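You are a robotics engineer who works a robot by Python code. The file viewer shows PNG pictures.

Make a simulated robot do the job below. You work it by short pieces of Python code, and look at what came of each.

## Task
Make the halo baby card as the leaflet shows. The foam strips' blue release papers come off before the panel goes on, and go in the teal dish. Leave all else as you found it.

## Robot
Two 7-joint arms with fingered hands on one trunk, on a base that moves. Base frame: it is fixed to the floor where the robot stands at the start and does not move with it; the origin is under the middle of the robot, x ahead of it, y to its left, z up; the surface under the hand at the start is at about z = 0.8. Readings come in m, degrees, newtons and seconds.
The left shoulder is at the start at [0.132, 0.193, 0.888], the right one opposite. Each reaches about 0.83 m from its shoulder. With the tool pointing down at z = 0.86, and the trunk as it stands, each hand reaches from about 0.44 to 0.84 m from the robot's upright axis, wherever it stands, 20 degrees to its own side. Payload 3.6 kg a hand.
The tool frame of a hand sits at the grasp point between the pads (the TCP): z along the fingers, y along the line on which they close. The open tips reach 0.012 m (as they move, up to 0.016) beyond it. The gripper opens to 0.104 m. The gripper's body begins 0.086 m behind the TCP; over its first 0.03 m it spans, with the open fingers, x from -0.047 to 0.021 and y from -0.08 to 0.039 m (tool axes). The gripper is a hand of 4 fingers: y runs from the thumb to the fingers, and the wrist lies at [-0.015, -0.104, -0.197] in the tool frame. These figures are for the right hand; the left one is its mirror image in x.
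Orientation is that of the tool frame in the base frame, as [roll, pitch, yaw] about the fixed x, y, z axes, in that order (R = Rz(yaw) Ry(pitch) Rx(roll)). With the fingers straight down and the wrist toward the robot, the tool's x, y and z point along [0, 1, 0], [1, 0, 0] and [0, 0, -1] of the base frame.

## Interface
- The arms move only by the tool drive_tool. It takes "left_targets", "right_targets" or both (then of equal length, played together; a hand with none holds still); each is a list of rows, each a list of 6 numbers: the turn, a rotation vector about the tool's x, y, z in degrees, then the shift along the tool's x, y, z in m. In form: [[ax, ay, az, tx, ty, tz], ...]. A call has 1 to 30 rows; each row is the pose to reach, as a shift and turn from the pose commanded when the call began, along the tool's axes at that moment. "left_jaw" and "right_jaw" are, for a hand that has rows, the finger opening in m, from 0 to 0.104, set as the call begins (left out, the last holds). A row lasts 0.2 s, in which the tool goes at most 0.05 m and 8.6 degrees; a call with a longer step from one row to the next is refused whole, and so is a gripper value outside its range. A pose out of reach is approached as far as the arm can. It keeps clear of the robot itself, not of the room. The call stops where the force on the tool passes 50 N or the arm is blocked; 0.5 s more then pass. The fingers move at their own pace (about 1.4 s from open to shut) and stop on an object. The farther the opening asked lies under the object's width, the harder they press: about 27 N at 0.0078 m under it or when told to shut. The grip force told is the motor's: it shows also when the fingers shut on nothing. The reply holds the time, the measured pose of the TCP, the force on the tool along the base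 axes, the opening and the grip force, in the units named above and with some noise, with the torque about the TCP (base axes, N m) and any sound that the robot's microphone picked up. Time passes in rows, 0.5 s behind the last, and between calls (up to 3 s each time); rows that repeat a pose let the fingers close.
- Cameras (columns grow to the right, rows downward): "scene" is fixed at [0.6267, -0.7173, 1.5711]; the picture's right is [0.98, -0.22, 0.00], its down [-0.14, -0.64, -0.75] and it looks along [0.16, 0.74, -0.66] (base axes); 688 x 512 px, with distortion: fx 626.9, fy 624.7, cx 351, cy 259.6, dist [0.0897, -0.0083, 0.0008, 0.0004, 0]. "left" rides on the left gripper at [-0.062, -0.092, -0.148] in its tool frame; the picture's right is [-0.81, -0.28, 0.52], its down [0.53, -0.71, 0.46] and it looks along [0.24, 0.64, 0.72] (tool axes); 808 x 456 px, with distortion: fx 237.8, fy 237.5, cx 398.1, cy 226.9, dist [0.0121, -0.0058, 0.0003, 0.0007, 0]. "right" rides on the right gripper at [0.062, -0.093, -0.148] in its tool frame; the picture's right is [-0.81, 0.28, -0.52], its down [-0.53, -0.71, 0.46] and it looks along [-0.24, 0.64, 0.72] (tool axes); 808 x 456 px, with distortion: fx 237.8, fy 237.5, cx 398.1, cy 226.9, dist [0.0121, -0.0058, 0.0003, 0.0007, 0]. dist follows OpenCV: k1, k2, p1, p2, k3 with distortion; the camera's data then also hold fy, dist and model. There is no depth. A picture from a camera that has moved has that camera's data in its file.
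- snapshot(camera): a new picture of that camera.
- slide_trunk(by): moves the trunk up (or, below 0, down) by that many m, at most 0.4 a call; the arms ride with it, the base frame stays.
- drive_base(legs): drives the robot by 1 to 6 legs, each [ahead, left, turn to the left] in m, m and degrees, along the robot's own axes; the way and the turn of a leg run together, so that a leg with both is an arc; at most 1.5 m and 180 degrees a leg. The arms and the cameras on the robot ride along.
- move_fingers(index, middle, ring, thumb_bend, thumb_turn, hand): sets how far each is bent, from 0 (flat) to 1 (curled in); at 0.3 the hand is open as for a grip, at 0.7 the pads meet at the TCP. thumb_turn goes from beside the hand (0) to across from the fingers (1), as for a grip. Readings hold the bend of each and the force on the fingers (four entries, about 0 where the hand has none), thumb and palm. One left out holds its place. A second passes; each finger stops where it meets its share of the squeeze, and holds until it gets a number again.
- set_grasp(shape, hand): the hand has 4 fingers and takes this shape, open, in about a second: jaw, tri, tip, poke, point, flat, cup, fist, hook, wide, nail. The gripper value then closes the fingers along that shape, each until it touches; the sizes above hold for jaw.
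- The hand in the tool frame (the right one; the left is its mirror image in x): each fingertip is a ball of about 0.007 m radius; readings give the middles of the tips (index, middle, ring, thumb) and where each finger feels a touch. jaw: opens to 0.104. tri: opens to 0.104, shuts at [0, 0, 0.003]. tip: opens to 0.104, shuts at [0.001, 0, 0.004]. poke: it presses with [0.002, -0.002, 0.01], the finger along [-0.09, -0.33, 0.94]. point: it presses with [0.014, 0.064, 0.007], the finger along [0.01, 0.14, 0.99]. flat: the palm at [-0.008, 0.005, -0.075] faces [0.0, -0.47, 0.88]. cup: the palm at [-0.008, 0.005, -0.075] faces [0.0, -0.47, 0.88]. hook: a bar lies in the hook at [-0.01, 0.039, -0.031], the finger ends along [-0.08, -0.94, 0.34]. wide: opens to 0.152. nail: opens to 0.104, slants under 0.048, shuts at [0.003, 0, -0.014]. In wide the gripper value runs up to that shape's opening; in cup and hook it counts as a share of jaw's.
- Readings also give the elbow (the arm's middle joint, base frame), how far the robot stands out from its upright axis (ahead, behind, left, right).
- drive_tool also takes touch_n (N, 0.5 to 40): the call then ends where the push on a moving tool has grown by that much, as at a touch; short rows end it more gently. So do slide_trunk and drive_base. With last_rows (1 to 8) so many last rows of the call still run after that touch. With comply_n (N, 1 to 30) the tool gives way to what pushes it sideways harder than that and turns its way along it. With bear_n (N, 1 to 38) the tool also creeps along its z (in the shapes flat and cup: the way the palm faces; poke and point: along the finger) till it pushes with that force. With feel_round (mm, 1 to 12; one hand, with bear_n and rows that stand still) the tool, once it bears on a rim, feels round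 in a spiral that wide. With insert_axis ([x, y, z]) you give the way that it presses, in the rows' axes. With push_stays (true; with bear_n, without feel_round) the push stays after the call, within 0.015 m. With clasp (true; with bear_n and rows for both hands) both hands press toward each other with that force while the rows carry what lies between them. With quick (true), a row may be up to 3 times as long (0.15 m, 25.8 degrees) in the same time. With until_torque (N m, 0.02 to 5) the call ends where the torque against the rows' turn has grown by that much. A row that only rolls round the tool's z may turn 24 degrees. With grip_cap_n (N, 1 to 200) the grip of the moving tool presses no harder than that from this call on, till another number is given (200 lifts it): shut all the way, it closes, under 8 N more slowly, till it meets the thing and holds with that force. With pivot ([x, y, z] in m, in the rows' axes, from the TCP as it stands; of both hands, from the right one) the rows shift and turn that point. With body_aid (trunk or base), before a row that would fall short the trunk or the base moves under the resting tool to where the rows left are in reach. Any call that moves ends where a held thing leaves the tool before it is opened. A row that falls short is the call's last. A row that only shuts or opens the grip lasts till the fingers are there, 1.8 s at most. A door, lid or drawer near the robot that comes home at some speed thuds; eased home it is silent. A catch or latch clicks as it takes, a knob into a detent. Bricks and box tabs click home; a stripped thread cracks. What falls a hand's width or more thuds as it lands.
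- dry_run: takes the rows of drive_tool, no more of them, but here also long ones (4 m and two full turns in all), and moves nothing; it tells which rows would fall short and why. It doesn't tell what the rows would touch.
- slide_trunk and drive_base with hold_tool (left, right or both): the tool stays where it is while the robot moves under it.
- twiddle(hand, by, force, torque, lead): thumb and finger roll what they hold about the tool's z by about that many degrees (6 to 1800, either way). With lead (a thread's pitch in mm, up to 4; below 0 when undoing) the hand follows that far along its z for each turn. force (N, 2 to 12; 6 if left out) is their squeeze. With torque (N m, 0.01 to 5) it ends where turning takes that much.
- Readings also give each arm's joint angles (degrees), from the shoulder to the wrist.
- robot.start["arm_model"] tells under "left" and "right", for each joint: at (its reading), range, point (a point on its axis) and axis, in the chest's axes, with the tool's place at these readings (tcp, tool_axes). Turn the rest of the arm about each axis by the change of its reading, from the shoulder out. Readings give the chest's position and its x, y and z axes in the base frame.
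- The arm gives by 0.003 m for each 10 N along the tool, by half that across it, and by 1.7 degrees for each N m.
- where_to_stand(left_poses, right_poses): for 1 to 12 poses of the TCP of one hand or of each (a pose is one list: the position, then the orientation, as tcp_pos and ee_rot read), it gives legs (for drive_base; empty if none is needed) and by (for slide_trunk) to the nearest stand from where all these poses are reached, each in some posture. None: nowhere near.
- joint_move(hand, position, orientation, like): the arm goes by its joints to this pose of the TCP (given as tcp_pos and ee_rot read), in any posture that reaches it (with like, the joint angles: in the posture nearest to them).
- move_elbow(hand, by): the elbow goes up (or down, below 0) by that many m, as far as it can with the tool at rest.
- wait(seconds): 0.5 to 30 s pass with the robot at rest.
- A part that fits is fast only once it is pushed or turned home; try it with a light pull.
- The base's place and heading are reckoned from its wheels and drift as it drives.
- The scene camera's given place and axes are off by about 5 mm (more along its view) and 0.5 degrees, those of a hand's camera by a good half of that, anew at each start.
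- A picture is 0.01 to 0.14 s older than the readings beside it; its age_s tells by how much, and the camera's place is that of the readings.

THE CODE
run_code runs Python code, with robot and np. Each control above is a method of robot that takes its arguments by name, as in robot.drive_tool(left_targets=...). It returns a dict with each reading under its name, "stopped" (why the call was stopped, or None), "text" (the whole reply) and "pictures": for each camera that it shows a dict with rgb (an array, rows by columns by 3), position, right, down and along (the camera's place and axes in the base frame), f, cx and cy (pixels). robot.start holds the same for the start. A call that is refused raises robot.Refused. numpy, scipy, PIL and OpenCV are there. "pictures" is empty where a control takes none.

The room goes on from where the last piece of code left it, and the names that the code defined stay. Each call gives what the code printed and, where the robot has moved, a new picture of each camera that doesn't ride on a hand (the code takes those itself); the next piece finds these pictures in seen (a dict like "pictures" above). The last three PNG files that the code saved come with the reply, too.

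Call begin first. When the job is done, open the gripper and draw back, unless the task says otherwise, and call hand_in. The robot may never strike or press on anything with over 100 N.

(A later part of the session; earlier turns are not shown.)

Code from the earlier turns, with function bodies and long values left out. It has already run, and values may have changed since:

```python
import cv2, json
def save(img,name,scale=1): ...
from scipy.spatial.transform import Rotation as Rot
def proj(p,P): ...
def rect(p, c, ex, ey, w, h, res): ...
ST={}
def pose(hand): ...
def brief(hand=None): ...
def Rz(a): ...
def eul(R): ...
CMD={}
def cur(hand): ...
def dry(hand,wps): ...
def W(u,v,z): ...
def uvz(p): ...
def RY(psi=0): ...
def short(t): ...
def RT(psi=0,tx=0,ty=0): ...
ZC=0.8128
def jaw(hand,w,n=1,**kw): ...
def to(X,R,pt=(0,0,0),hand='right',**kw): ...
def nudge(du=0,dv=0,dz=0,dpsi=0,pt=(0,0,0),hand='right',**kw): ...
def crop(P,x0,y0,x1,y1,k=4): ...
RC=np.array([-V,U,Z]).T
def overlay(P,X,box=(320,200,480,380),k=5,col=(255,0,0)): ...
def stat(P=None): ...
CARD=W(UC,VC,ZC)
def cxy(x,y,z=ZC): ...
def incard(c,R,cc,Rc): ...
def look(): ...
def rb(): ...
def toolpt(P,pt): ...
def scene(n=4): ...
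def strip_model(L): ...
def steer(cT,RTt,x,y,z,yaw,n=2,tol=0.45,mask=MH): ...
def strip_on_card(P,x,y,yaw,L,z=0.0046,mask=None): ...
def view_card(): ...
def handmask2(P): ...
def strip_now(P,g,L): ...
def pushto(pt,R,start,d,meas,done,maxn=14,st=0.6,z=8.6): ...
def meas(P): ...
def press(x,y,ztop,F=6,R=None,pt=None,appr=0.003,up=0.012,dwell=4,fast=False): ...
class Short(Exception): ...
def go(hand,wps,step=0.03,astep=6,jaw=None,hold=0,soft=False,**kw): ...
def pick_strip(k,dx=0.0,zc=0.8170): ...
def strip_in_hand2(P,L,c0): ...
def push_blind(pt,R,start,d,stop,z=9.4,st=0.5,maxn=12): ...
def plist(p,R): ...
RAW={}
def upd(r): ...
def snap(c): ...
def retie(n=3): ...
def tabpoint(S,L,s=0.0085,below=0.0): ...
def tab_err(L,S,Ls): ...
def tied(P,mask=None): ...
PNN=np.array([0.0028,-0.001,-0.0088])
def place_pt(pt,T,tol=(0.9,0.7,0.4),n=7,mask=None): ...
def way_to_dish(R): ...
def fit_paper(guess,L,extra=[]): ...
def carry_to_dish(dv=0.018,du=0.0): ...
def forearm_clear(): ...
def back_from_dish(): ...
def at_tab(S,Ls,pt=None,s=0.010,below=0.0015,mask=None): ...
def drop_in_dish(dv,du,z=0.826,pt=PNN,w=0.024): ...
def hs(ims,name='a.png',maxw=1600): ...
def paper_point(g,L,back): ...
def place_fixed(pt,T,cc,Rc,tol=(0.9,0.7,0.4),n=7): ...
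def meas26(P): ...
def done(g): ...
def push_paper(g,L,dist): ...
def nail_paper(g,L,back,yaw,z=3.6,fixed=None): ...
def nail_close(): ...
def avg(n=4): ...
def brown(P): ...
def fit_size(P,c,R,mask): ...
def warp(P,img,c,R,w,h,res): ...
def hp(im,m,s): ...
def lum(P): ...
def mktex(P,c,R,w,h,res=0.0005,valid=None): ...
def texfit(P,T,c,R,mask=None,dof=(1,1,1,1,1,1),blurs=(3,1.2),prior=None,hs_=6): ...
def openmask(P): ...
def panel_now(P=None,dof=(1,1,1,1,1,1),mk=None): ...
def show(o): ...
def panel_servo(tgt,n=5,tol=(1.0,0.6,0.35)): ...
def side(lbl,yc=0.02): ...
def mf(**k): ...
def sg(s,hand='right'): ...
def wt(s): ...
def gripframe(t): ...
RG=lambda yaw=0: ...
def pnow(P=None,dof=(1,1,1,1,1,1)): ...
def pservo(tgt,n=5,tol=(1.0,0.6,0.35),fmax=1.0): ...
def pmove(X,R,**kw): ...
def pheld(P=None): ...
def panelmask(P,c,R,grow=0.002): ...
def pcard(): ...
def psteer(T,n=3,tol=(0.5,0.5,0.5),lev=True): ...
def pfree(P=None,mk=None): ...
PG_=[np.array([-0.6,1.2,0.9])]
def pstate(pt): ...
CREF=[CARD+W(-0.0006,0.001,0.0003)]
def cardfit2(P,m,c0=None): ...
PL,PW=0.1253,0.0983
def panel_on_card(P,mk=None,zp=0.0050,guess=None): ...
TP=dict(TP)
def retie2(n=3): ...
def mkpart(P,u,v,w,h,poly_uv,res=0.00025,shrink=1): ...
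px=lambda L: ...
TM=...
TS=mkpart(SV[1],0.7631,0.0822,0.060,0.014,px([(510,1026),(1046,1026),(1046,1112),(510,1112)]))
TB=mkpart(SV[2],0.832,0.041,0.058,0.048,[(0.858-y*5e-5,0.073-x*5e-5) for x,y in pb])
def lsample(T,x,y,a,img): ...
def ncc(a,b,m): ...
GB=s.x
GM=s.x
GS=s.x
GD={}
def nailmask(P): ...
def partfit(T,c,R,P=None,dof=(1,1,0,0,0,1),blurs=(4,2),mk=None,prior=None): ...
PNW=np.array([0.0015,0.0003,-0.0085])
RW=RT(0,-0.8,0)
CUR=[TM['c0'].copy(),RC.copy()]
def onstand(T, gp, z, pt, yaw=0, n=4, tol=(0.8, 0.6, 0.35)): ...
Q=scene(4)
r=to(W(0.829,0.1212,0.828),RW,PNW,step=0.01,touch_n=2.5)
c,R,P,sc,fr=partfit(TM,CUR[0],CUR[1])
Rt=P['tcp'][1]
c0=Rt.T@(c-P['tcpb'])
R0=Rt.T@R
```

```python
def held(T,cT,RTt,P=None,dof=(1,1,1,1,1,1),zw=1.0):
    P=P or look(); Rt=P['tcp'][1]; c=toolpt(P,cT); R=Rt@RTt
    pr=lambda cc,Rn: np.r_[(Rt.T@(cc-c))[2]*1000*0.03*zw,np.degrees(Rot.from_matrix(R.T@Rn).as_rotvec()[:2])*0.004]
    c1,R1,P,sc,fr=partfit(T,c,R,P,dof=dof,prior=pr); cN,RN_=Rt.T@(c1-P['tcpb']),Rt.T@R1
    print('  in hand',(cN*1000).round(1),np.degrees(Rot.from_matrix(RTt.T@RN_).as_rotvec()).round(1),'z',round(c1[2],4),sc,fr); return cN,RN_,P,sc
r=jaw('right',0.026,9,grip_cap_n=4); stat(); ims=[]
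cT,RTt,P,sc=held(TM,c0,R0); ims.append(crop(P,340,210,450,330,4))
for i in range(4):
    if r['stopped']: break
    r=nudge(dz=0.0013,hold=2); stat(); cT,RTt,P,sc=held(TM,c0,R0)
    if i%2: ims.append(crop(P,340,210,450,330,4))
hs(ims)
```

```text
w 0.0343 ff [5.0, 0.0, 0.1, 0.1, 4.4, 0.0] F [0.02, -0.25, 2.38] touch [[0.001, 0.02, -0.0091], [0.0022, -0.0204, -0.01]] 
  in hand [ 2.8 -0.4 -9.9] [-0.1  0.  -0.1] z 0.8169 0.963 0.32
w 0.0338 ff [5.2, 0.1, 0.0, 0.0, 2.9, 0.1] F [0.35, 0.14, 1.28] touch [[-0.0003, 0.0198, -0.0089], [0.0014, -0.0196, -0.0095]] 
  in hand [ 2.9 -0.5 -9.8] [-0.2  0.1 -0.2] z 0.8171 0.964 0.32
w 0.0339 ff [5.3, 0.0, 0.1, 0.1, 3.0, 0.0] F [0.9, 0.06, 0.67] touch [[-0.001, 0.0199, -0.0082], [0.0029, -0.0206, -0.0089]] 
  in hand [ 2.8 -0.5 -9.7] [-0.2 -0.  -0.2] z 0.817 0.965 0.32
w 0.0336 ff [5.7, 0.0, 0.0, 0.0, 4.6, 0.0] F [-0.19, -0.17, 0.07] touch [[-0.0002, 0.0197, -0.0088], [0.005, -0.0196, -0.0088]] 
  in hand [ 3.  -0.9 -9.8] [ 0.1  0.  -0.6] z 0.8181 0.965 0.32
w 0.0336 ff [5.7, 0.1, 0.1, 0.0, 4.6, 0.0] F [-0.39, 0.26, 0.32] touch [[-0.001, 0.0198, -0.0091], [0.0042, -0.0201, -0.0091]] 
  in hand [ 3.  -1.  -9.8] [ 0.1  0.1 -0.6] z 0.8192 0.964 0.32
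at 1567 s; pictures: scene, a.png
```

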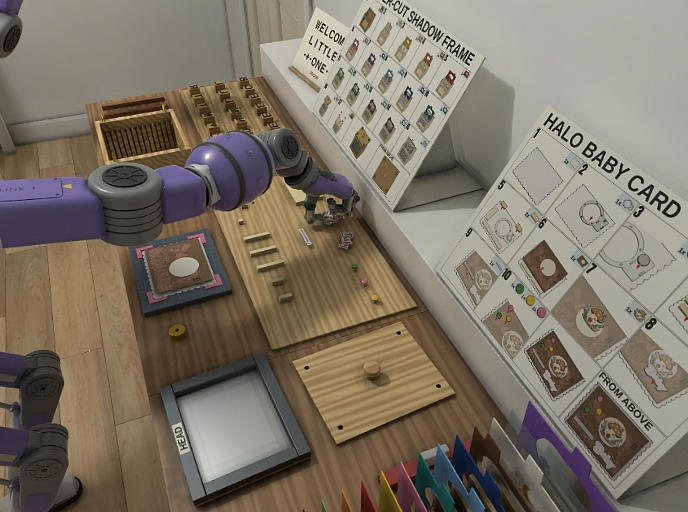

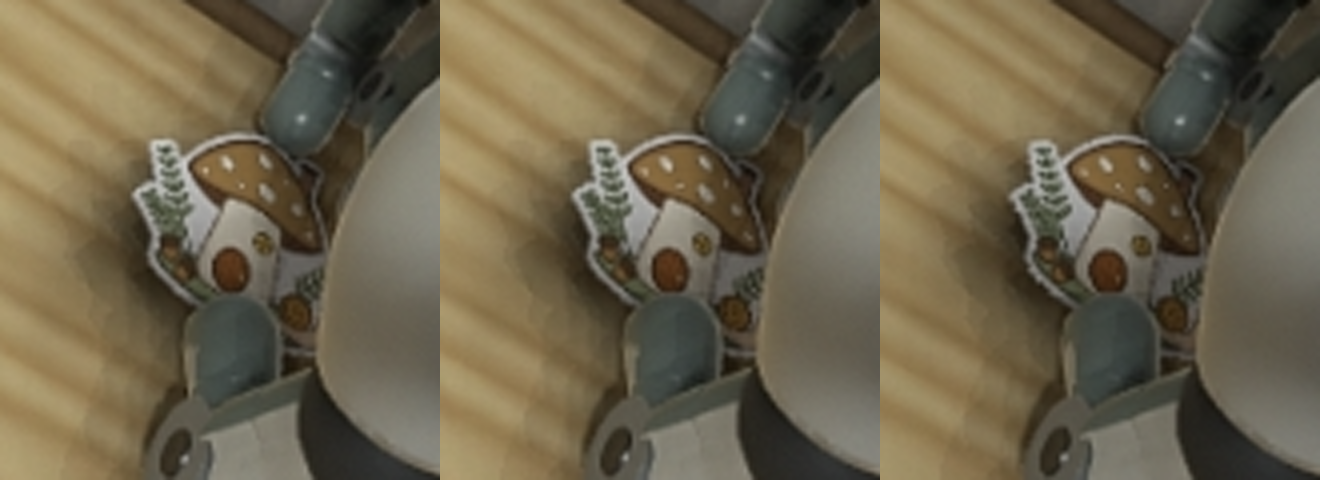

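```python
PANC=np.array([0.0,0.5,0.07]); ZPT=0.0050
def cardref(P,extra=None):
    m=nailmask(P)
    if extra is not None: cv2.fillPoly(m,[proj(P,extra).round().astype(np.int32)],1); m=cv2.dilate(m,np.ones((5,5),np.uint8))
    c=CREF[0]+RC@np.array([PANC[0]/1000,PANC[1]/1000,ZPT])
    c,R,sc,fr=texfit(P,TP,c,RC@Rz(PANC[2]),m,dof=(1,1,1,0,0,1))
    Rc=R@Rz(-PANC[2]); cc=c-Rc@np.array([PANC[0]/1000,PANC[1]/1000,ZPT])
    if sc<0.75: print('  weak card fit',sc,fr)
    return cc,Rc,sc
def hstate(T,cT,RTt):
    P=look(); c=toolpt(P,cT); R=P['tcp'][1]@RTt; cc,Rc,sc=cardref(P,c+T['poly']@R.T); L=incard(c,R,cc,Rc); print('  on card',L.round(2),sc,uvz(cc-CARD).round(4)*1000,'Fz',ST['right_mean force'][2]); return L,P
def hsteer(T,cT,RTt,G_,z,n=3,tol=(0.45,0.45,0.6),lev=False):
    for i in range(n+1):
        L,P=hstate(T,cT,RTt); d=np.array([G_[0],G_[1],z])-L[:3]; da=G_[2]-L[5]
        if ((np.abs(d)<tol).all() and abs(da)<0.4) or i==n: break
        d=d*(1.0 if np.linalg.norm(d)>3 else 0.6)/1000; nudge(du=d[1],dv=-d[0],dz=d[2],dpsi=da*0.8,pt=cT,step=0.004,astep=2,hold=2)
    return L,P
nudge(dz=0.02,du=-0.005,step=0.006); stat()
R=cur('right')[1]; to(cxy(GM[0],GM[1],0.842),R,cT,step=0.015); stat(); P=rb()
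cT,RTt,P,sc=held(TM,cT,RTt,P)
L,P=hsteer(TM,cT,RTt,(GM[0],GM[1],0),12,n=3); cT,RTt,P,sc=held(TM,cT,RTt,P); save(crop(P,280,170,500,400,4),'a.png')
```

```text
w 0.0336 ff [5.8, 0.0, 0.0, 0.0, 4.8, 0.0] F [-0.39, 0.26, 0.32] touch [[-0.0004, 0.0207, -0.0095], [0.0047, -0.0199, -0.009]] 
w 0.0334 ff [7.0, 0.0, 0.1, 0.1, 5.8, 0.0] F [-0.39, 0.26, 0.32] touch [[-0.0005, 0.0201, -0.0082], [0.0036, -0.0195, -0.0083]] 
  in hand [ 2.9 -0.7 -9.4] [ 0.3 -0.1 -0.1] z 0.8417 0.975 0.32
  on card [13.67  7.23 28.38  0.42  0.08 -0.63] 0.959 [0.  0.8 0.6] Fz 0.32
  on card [ 9.53  9.02 13.01  0.38  0.03 -0.19] 0.855 [-0.4  0.8  0.6] Fz 0.51
  on card [10.82  9.59 11.98  0.38 -0.02 -0.2 ] 0.87 [ 1.2  0.2 -0.2] Fz -0.09
  on card [10.54  8.92 12.42  0.38  0.01  0.33] 0.879 [-0.2  0.7  0.5] Fz 0.22
  in hand [ 2.8 -0.7 -9.3] [ 0. -0. -0.] z 0.8257 0.976 0.32
at 1575 s; pictures: scene, a.png
```

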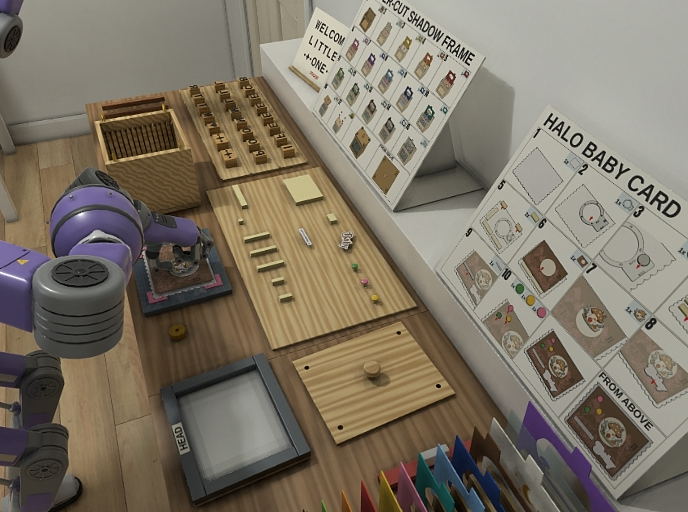

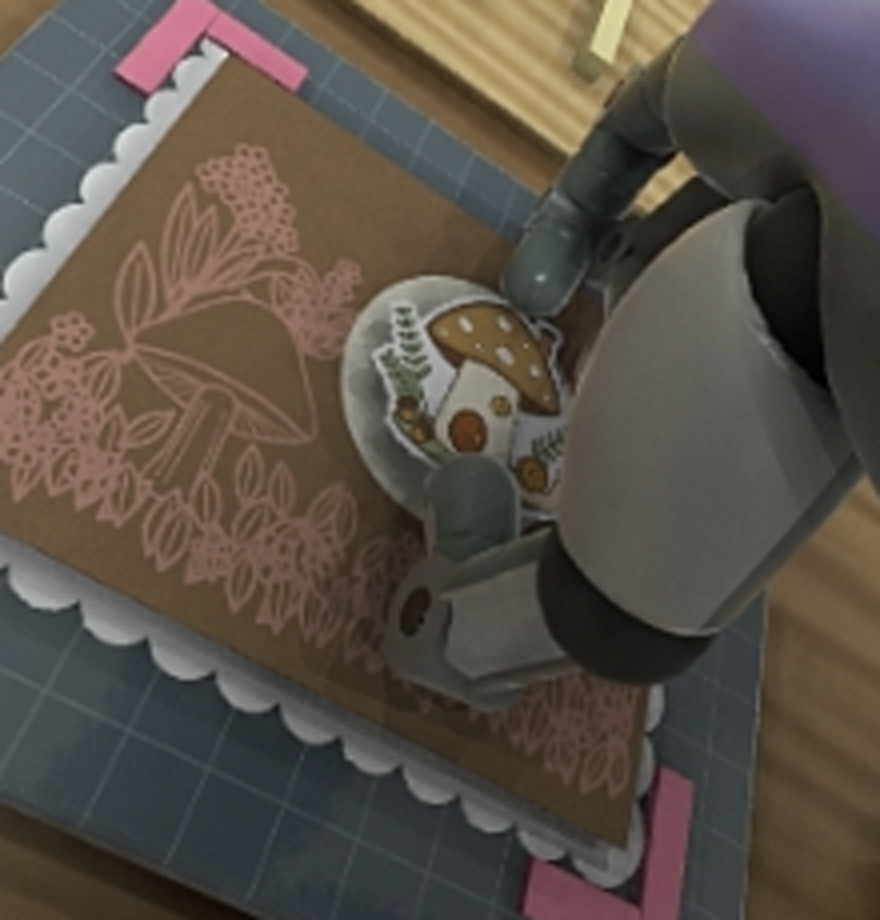

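```python
def setdown(T,cT,RTt,G_,z1,maxn=8):
    L,P=hsteer(T,cT,RTt,G_,z1,n=4,tol=(0.45,0.45,0.5))
    for i in range(maxn):
        if ST['right_mean force'][2]>0.9: break
        d=(np.array(G_[:2])-L[:2])*0.3/1000; nudge(du=d[1],dv=-d[0],dz=-0.0005,pt=cT,hold=2); L,P=hstate(T,cT,RTt)
    return L,P
L,P=setdown(TM,cT,RTt,(GM[0],GM[1],0),9.0); stat()
```

```text
on card [10.58  8.96 12.36  0.41 -0.03  0.3 ] 0.875 [-0.2  0.7  0.5] Fz 0.22
  on card [11.17  8.94  8.79  0.35 -0.03 -0.3 ] 0.882 [0.1 0.9 0.4] Fz 0.21
  on card [11.17  8.96  8.7   0.34 -0.04 -0.25] 0.884 [-0.   0.9  0.5] Fz 0.27
  on card [10.77  8.16  7.42  0.33 -0.01 -0.15] 0.877 [0.1 1.4 0.4] Fz 0.26
  on card [11.14  9.    7.68  0.49 -0.12 -0.22] 0.888 [1.  1.4 2. ] Fz -0.2
  on card [11.19  9.03  6.55  0.38 -0.03 -0.2 ] 0.887 [-0.   0.1  1.4] Fz 0.25
  on card [11.1   9.05  6.54  0.39 -0.03 -0.17] 0.883 [0.  0.1 1.5] Fz -0.16
  on card [11.09  9.14  5.95  0.36 -0.05 -0.14] 0.873 [0.9 1.8 0.8] Fz 1.05
w 0.034 ff [7.7, 0.1, 0.0, 0.0, 6.0, 0.1] F [-0.34, 0.06, 1.05] touch [[0.0002, 0.0206, -0.0072], [0.0035, -0.0212, -0.0091]]
at 1580 s; pictures: scene
```

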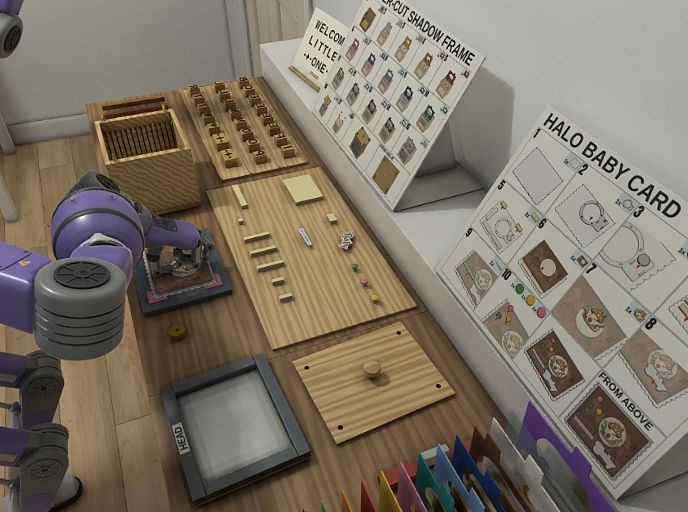

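```python
jaw('right',0.044,6); stat(); nudge(dz=0.004,step=0.002); nudge(dz=0.025,step=0.008)
def top_view():
    to(W(0.565,-0.01,0.87),RY(0),hold=2); return avg(3)
def part_on_card(P,T,g,zt=0.0062):
    q=CREF[0]+RC@np.array([g[0]/1000,g[1]/1000,zt]); cc,Rc,s=cardref(P,q+T['poly']@(RC@Rz(g[2])).T)
    c,R,P,sc,fr=partfit(T,cc+Rc@np.array([g[0]/1000,g[1]/1000,zt]),Rc@Rz(g[2]),P,blurs=(6,2)); return incard(c,R,cc,Rc)[[0,1,5]].round(2),sc,fr,s
def cimg(P,k=6,z=0.0056,box=(-78,78,-60,60)):
    cc,Rc,s=cardref(P); x0,x1,y0,y1=box
    c=cc+Rc@np.array([(x0+x1)/2000,(y0+y1)/2000,z]); im=rect(P,c,Rc[:,0],-Rc[:,1],(x1-x0)/1000+1e-9,(y1-y0)/1000+1e-9,0.001/k).copy()
    tp=lambda q:np.c_[(q[:,0]-x0)*k,(y1-q[:,1])*k].round().astype(np.int32)
    for T,g in ((TB,GB),(TM,GM),(TS,GS)): cv2.polylines(im,[tp(T['poly']@Rz(g[2]).T*1000+[g[0],g[1],0])],True,(255,0,0),1)
    for g in GD.values(): cv2.circle(im,(int((g[0]-x0)*k),int((y1-g[1])*k)),6*k,(0,0,255),1)
    return im
P=top_view(); print(part_on_card(P,TM,(11,9,0))); hs([cimg(P,8)])
```

```text
w 0.045 ff [0.0, 0.0, 0.0, 0.0, 2.9, 0.0] F [0.46, -0.05, 2.06] touch [[-0.003, -0.0254, -0.0062]] 
(array([11.28,  8.33,  0.62]), 0.977, 0.49, 0.989)
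  weak card fit 0.744 1.0
at 1586 s; pictures: scene, a.png
```

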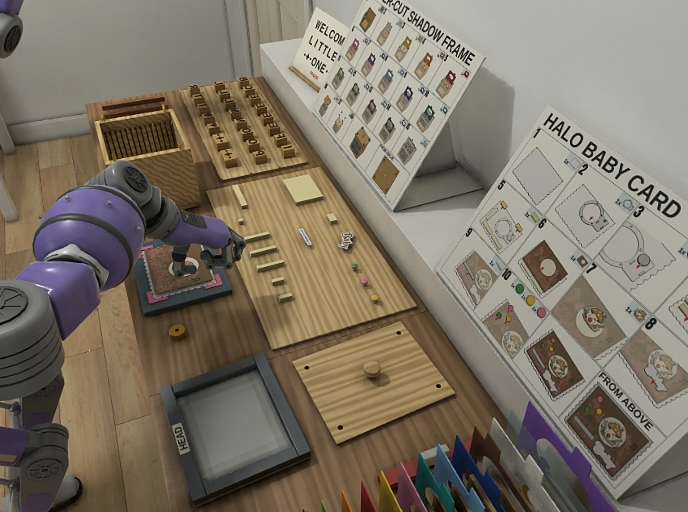

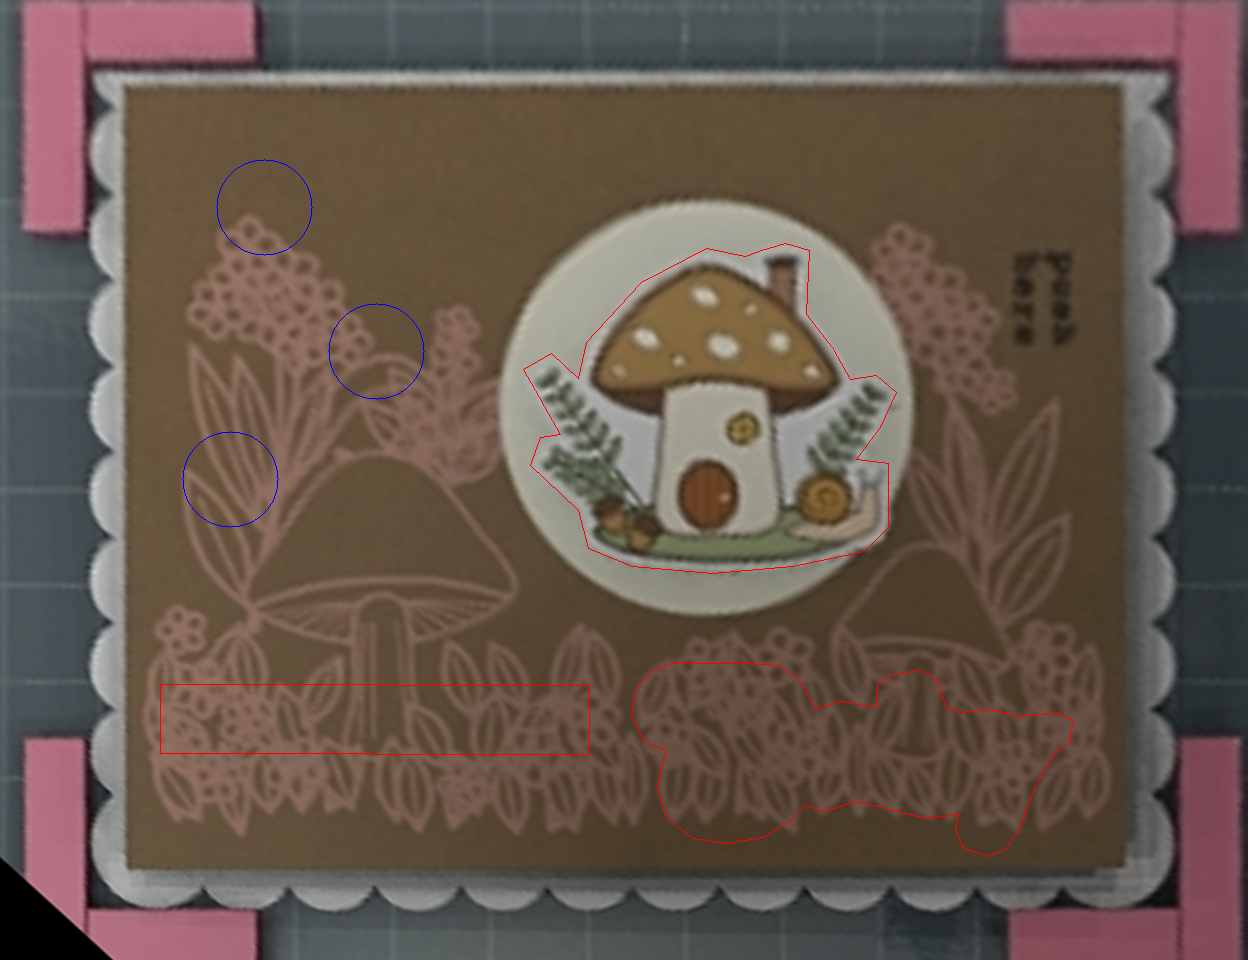

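```python
def mark(T,g,grow=4):
    # leave a placed part out of the panel's template
    H,Wd=TP['t'].shape; q=(T['poly']@Rz(g[2]).T*1000+[g[0]-PANC[0],g[1]-PANC[1],0])/1000/TP['res']; m=np.zeros((H,Wd),np.uint8)
    cv2.fillPoly(m,[np.c_[Wd/2+q[:,0],H/2-q[:,1]].round().astype(np.int32)],1); TP['valid']=TP['valid']&(cv2.dilate(m,np.ones((2*grow+1,)*2,np.uint8))==0)
gM=np.array([11.28,8.33,0.62]); mark(TM,gM)
sg('poke'); CMD.clear(); wt(1.0); rb()
press(12,11,ZC+0.006,F=5.5,fast=True); nudge(dz=0.02)
sg('nail'); CMD.clear(); wt(1.0); jaw('right',0.03,4); rb()
P=top_view(); print(part_on_card(P,TM,gM))
```

```text
press (12, 11) ff [7.4, 0.1, 0.0, 0.1, 0.0, 0.0] F [-1.36, -1.33, 6.98] touch [array([  8.5,   7.9, 817.6])]
(array([11.28,  8.32,  0.56]), 0.977, 0.49, 0.987)
at 1604 s; pictures: scene
```

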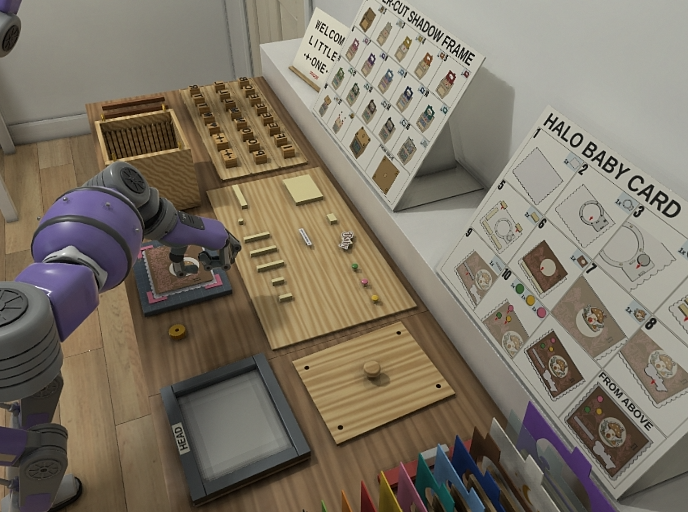

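```python
jaw('right',0.028,4,grip_cap_n=4); print(ST['right_fingertips'])
PNB=np.array([0.002,-0.0003,-0.0085]); RBb=RT(-27.9,-1.4,0); gpB=(-0.0161,0.0072)
to(W(0.78,0.05,0.86),RBb,PNB); r=to(W(0.838,0.057,0.835),RBb,PNB,step=0.012,touch_n=2.5); print(r['stopped']); rb()
CUR=[TB['c0'].copy(),RC.copy()]
P=onstand(TB,gpB,0.821,PNB,n=3); wt(0.5); print(ST['right_mean force'])
im=P['rgb'].copy(); mk=nailmask(P)>0; im[mk]=im[mk]//4*3+np.array([50,0,0],np.uint8); Q=dict(P); Q['rgb']=im
save(overlay(Q,CUR[0]+TB['poly']@CUR[1].T,box=(340,210,470,340),k=7),'a.png')
```

```text
[[0.0028, 0.0219, -0.0132], [-0.0094, -0.0035, -0.0474], [-0.0243, -0.007, -0.0559], [0.0021, -0.0212, -0.0155]]
None
  part [0.8321 0.0411 0.8164] -0.2 0.981 0.11 to go [  1.6   1.9 -12.6] Fz -0.09
  part [0.8319 0.0406 0.8164] -0.4 0.968 0.12 to go [ 0.9  0.4 -0.7] Fz -0.13
  part [0.8331 0.0411 0.8164] -0.4 0.969 0.11 to go [-0.3  0.1 -0.9] Fz -0.08
  part [0.8315 0.0412 0.8164] -0.4 0.971 0.11 to go [-0.5  0.3  0.6] Fz -0.02
[-0.18, 0.06, -0.11]
at 1613 s; pictures: scene, a.png
```

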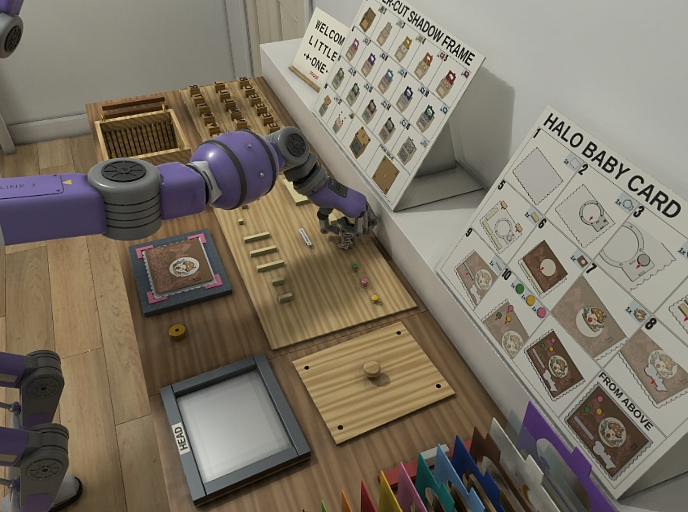

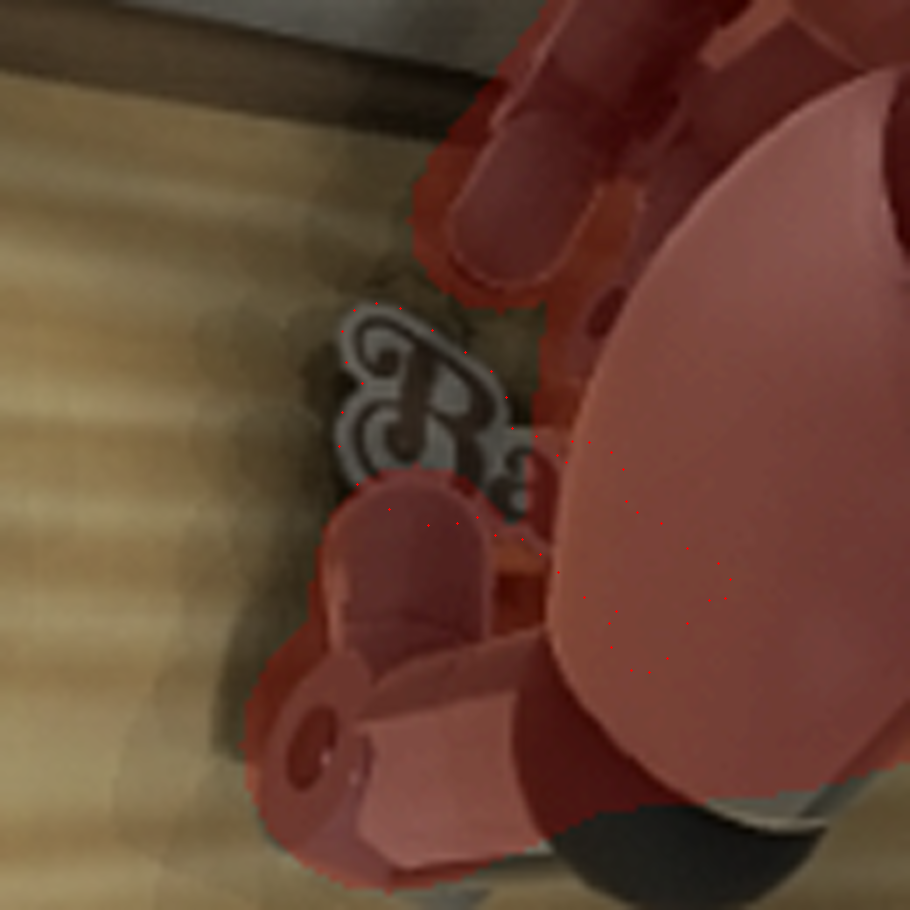

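```python
P=onstand(TB,gpB,0.8175,PNB,n=1); P=onstand(TB,gpB,0.8148,PNB,n=4); wt(0.5); print(ST['right_mean force'],ST['right_finger forces'])
c,R,P,sc,fr=partfit(TB,CUR[0],CUR[1]); Rt=P['tcp'][1]; c0=Rt.T@(c-P['tcpb']); R0=Rt.T@R; print(c0*1000)
ims=[crop(P,350,220,440,320,4)]
r=jaw('right',0.008,9,grip_cap_n=4); stat()
cT,RTt,P,sc=held(TB,c0,R0,dof=(1,1,0,0,0,1)); ims.append(crop(P,350,220,440,320,4))
for i in range(4):
    if r['stopped']: break
    r=nudge(dz=0.0013,hold=2); stat(); cT,RTt,P,sc=held(TB,c0,R0)
    if i%2: ims.append(crop(P,350,220,440,320,4))
hs(ims)
```

```text
part [0.8315 0.0412 0.8164] -0.4 0.972 0.11 to go [-0.5  0.2 -3. ] Fz -0.11
  part [0.832  0.0413 0.8164] -0.5 0.969 0.12 to go [ 0.2 -0.3 -0.1] Fz -0.29
  part [0.832  0.0413 0.8164] -0.4 0.97 0.12 to go [ 0.2 -0.3 -2.8] Fz -0.29
  part [0.8324 0.0401 0.8164] -0.3 0.966 0.12 to go [ 0.6 -0.9 -1.5] Fz 0.09
  part [0.8329 0.0411 0.8164] -0.1 0.964 0.12 to go [-0.3 -0.1 -0.1] Fz 0.22
[-0.04, -0.1, -0.19] [0.0, 0.1, 0.0, 0.0, 0.1, 0.0]
[-15.7468   0.5846  -9.9881]
w 0.0162 ff [6.9, 0.0, 0.0, 0.1, 3.5, 0.0] F [1.88, 0.02, 1.13] touch [[0.0016, 0.0098, -0.0076], [0.0034, -0.0118, -0.0086]] 
  in hand [-15.   -0.4 -10. ] [-0.  -0.   1.3] z 0.8173 0.976 0.05
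w 0.0162 ff [6.9, 0.0, 0.1, 0.0, 3.7, 0.0] F [1.6, -0.33, 0.8] touch [[0.0018, 0.0102, -0.0078], [0.0034, -0.0115, -0.0093]] 
  in hand [-14.7  -0.8 -10.4] [-0.3  1.   1.2] z 0.8177 0.975 0.05
w 0.0162 ff [6.0, 0.0, 0.0, 0.1, 5.5, 0.1] F [0.05, 0.13, 0.5] touch [[0.0007, 0.0096, -0.0082], [0.0042, -0.012, -0.0091]] 
  in hand [-15.   -0.7 -10.1] [-2.1  0.3  1. ] z 0.8195 0.974 0.06
w 0.0162 ff [6.0, 0.0, 0.0, 0.0, 5.7, 0.0] F [-0.34, 0.08, 0.45] touch [[0.0012, 0.0107, -0.0078], [0.0043, -0.0118, -0.0093]] 
  in hand [-15.   -0.7 -10.2] [-2.3  0.7  1.2] z 0.8211 0.972 0.07
w 0.0162 ff [6.0, 0.0, 0.0, 0.1, 5.8, 0.1] F [0.02, -0.15, 0.09] touch [[0.0012, 0.0097, -0.007], [0.004, -0.0121, -0.0088]] 
  in hand [-15.   -0.8 -10.2] [-2.7  0.6  0.9] z 0.8226 0.974 0.07
at 1621 s; pictures: scene, a.png
```

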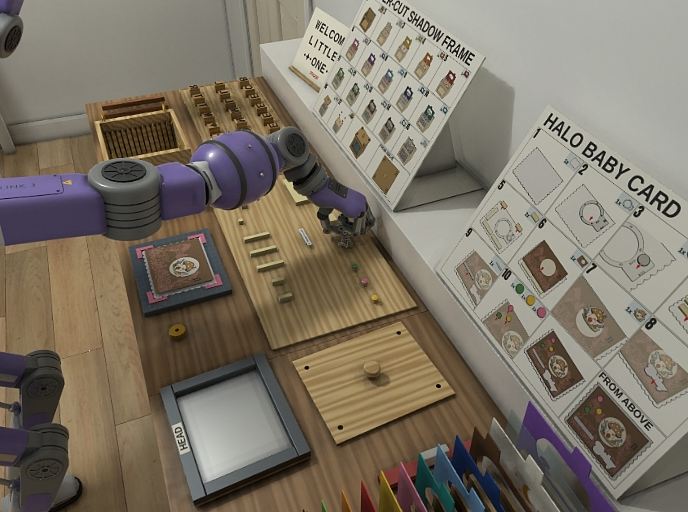

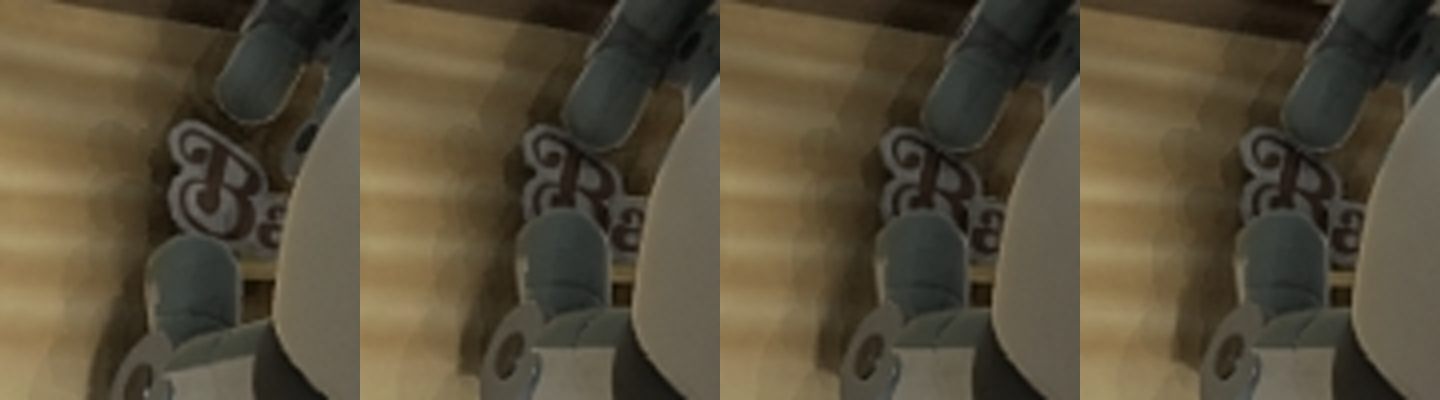

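```python
nudge(dz=0.018,du=-0.005,step=0.006); stat()
R=Rz(27.9)@cur('right')[1]; to(W(0.62,0.06,0.842),R,cT,step=0.015,astep=3); to(cxy(GB[0],GB[1],0.836),R,cT,step=0.012); stat(); P=rb()
res=[held(TB,cT,RTt,avg(3))[:2] for i in range(2)]; cT,RTt=res[-1]
L,P=hsteer(TB,cT,RTt,GB,12,n=3); cT,RTt,P,sc=held(TB,cT,RTt,avg(4)); L,P=hstate(TB,cT,RTt)
Q=scene(6); hs([overlay(P,toolpt(P,cT)+TB['poly']@(P['tcp'][1]@RTt).T,box=(340,200,470,330),k=6),overlay(Q,toolpt(P,cT)+TB['poly']@(P['tcp'][1]@RTt).T,box=(130,230,230,320),k=8)])
```

```text
w 0.0162 ff [6.2, 0.1, 0.0, 0.0, 5.9, 0.1] F [0.02, -0.15, 0.09] touch [[0.0018, 0.0085, -0.0076], [0.0042, -0.0114, -0.0087]] 
w 0.0166 ff [8.5, 0.0, 0.0, 0.1, 8.4, 0.0] F [0.02, -0.15, 0.09] touch [[0.0019, 0.0097, -0.0081], [0.0048, -0.012, -0.0105]] 
  in hand [-14.8  -1.1 -10.4] [-0.1  0.9 -0.1] z 0.8364 0.977 0.06
  in hand [-15.1  -0.7  -9.9] [ 0.3  0.3 -0.3] z 0.8359 0.977 0.06
  on card [ 29.42 -33.27  22.83  -2.01   1.06  27.79] 0.969 [1.1 0.8 0.2] Fz 0.09
  on card [ 30.01 -32.2   12.01  -2.13   0.98  28.24] 0.964 [0.9 0.7 0.5] Fz 0.0
  on card [ 29.85 -32.44  11.97  -2.12   1.02  27.76] 0.964 [0.3 0.6 1.2] Fz -0.04
  in hand [-14.9  -0.9 -10. ] [0.1 0.7 0.4] z 0.8261 0.976 0.06
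  on card [ 29.67 -32.59  12.13  -2.04   1.72  28.1 ] 0.962 [0.3 0.6 1.2] Fz -0.04
at 1630 s; pictures: scene, a.png
```

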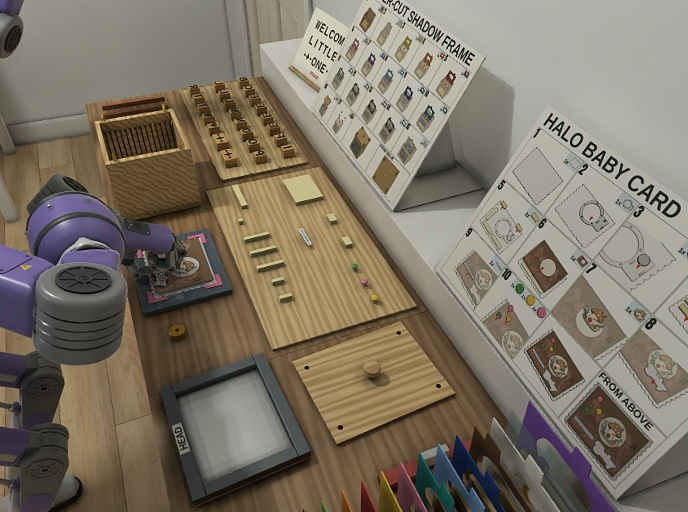

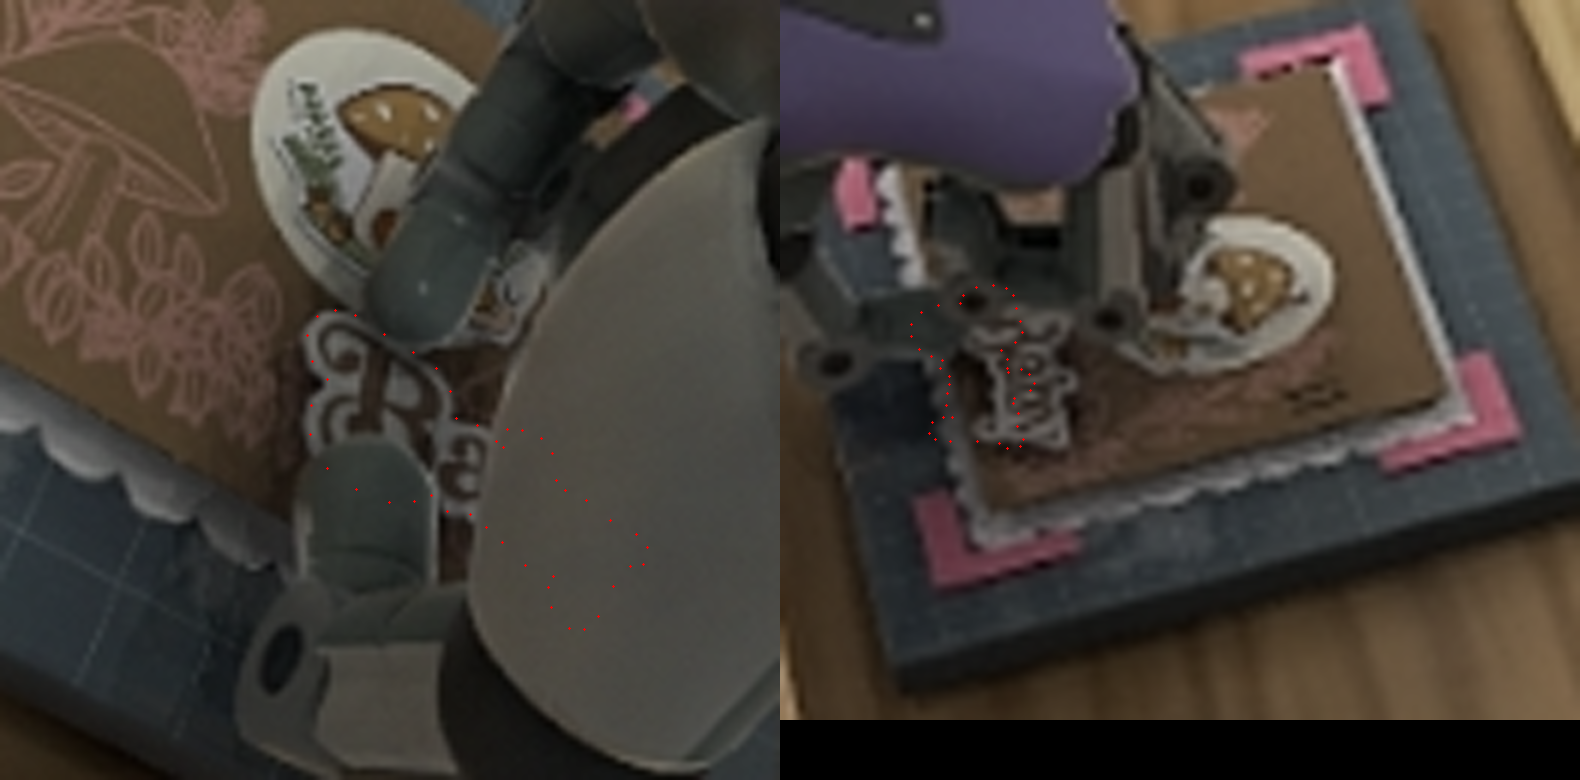

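```python
L,P=setdown(TB,cT,RTt,GB+[0,0.3,0],9.0,maxn=10); stat()
jaw('right',0.025,6); stat(); nudge(dz=0.004,step=0.002); nudge(dz=0.018,step=0.008); to(cxy(30,0,0.85),RY(0),PNB)
P=top_view(); gB=part_on_card(P,TB,GB); print(gB); gB=gB[0]; hs([cimg(P,8)])
```

```text
on card [ 29.68 -32.58  12.13  -2.04   1.72  28.1 ] 0.961 [0.3 0.6 1.2] Fz -0.04
  on card [ 30.62 -32.99   9.13  -2.12   1.68  28.09] 0.971 [0.4 1.  0.4] Fz -0.48
  on card [ 29.71 -32.58   9.04  -2.03   1.76  28.15] 0.972 [0.8 0.8 0.7] Fz 0.13
  on card [ 29.7  -32.63   8.15  -2.15   1.61  28.09] 0.975 [1.3 0.7 1.2] Fz 0.16
  on card [ 29.62 -32.61   8.24  -2.14   1.61  28.13] 0.977 [1.3 0.7 1.2] Fz -0.09
  on card [ 29.39 -33.07   7.42  -2.02   1.67  28.11] 0.976 [0.2 2.  0.6] Fz 0.02
  on card [ 29.48 -32.91   7.1   -2.12   1.69  28.11] 0.979 [0.1 1.3 0.4] Fz 0.52
  on card [ 29.51 -32.76   6.78  -2.1    1.69  28.12] 0.979 [-0.   1.3  0.5] Fz 2.02
w 0.0169 ff [11.0, 0.0, 0.1, 0.0, 8.9, 0.1] F [0.28, -0.23, 2.02] touch [[0.0018, 0.009, -0.0081], [0.0047, -0.0129, -0.0091]] 
w 0.0236 ff [2.0, 0.0, 0.0, 0.0, 0.0, 0.0] F [-0.13, -0.09, 1.5] touch [[0.0061, 0.0154, -0.007]] 
(array([ 29.15, -33.61,  29.84]), 0.991, 0.28, 0.988)
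  weak card fit 0.683 0.84
at 1642 s; pictures: scene, a.png
```

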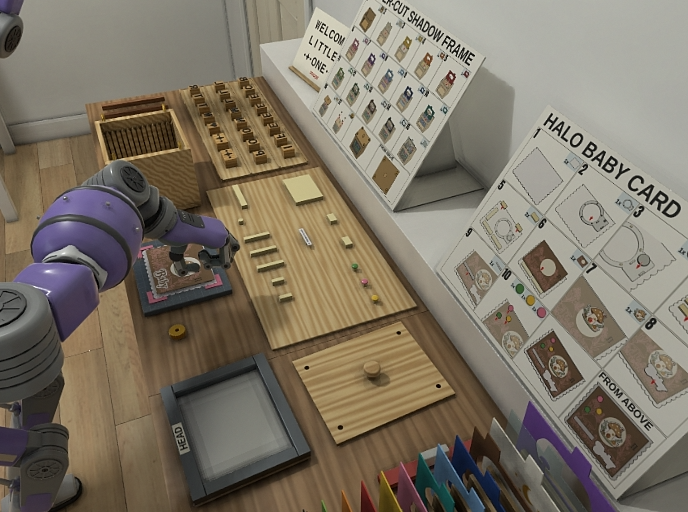

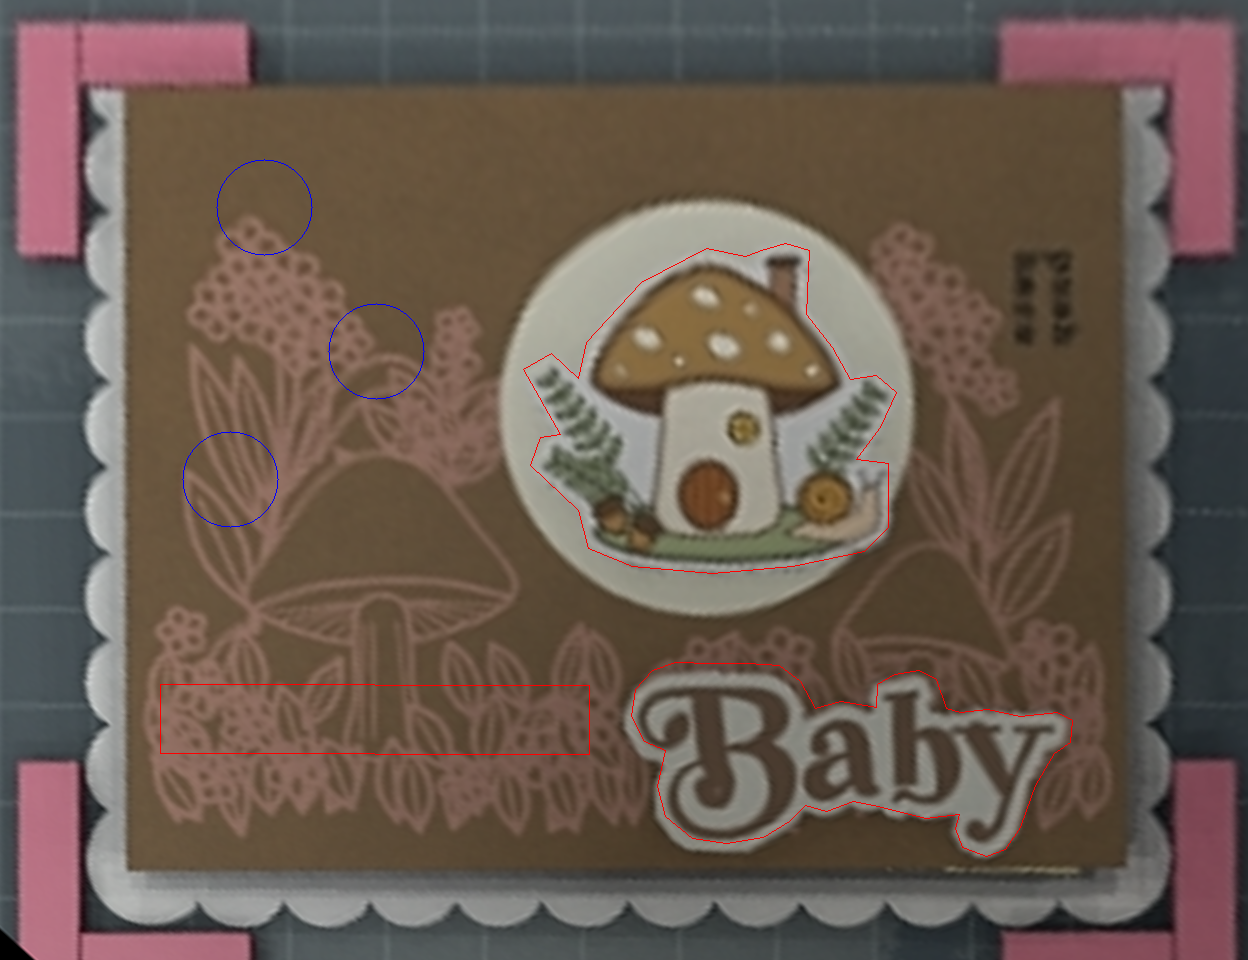

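```python
mark(TB,gB,grow=6)
def panel_on_card(P,mk=None,zp=0.0050,guess=None):
    mk=nailmask(P) if mk is None else mk; g=PG_[0] if guess is None else guess
    c=CREF[0]+RC@np.array([g[0]/1000,g[1]/1000,zp]); R=RC@Rz(g[2])
    c,R,sc,fr=texfit(P,TP,c,R,mk,dof=(1,1,0,0,0,1),blurs=(5,2.5))
    for it in range(2):
        m=mk.copy(); q=np.array([[s*(PL/2-0.0003),t*(PW/2-0.0003),0] for s,t in ((1,1),(1,-1),(-1,-1),(-1,1))]); cv2.fillPoly(m,[proj(P,q@R.T+c).round().astype(np.int32)],1)
        cc,Rc,n,e=cardfit2(P,m,c-RC@np.array([g[0]/1000,g[1]/1000,zp]))
        o_=np.array(P['position']); c=o_+(c-o_)*(cc[2]+zp-o_[2])/(c[2]-o_[2]); c,R,sc,fr=texfit(P,TP,c,R,mk,dof=(1,1,0,0,0,1),blurs=(1.2,))
    L=incard(c,R,cc,Rc)[[0,1,5]]; PG_[0]=L; return L.round(2),sc,n,cc,Rc,m
o=panel_on_card(P,guess=(0.4,2.5,0)); print(o[:3],uvz(o[3]-CARD)*1000,eul(o[4]@RC.T))
mk=nailmask(P); c,R,sc,fr=texfit(P,TP,o[3]+o[4]@np.array([o[0][0],o[0][1],5])/1000,o[4],mk); print('6dof',incard(c,R,o[3],o[4]),sc)
Q=scene(8); save(crop(Q,125,225,240,320,12),'a.png')
```

```text
(array([0.56, 2.27, 0.13]), 0.988, 226) [ 0.4916 -0.2706  0.9526] [ 0.      0.     -0.0237]
6dof [ 0.5789  2.2439  5.0934  0.0683 -0.0105  0.1152] 0.989
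at 1642 s; pictures: a.png
```

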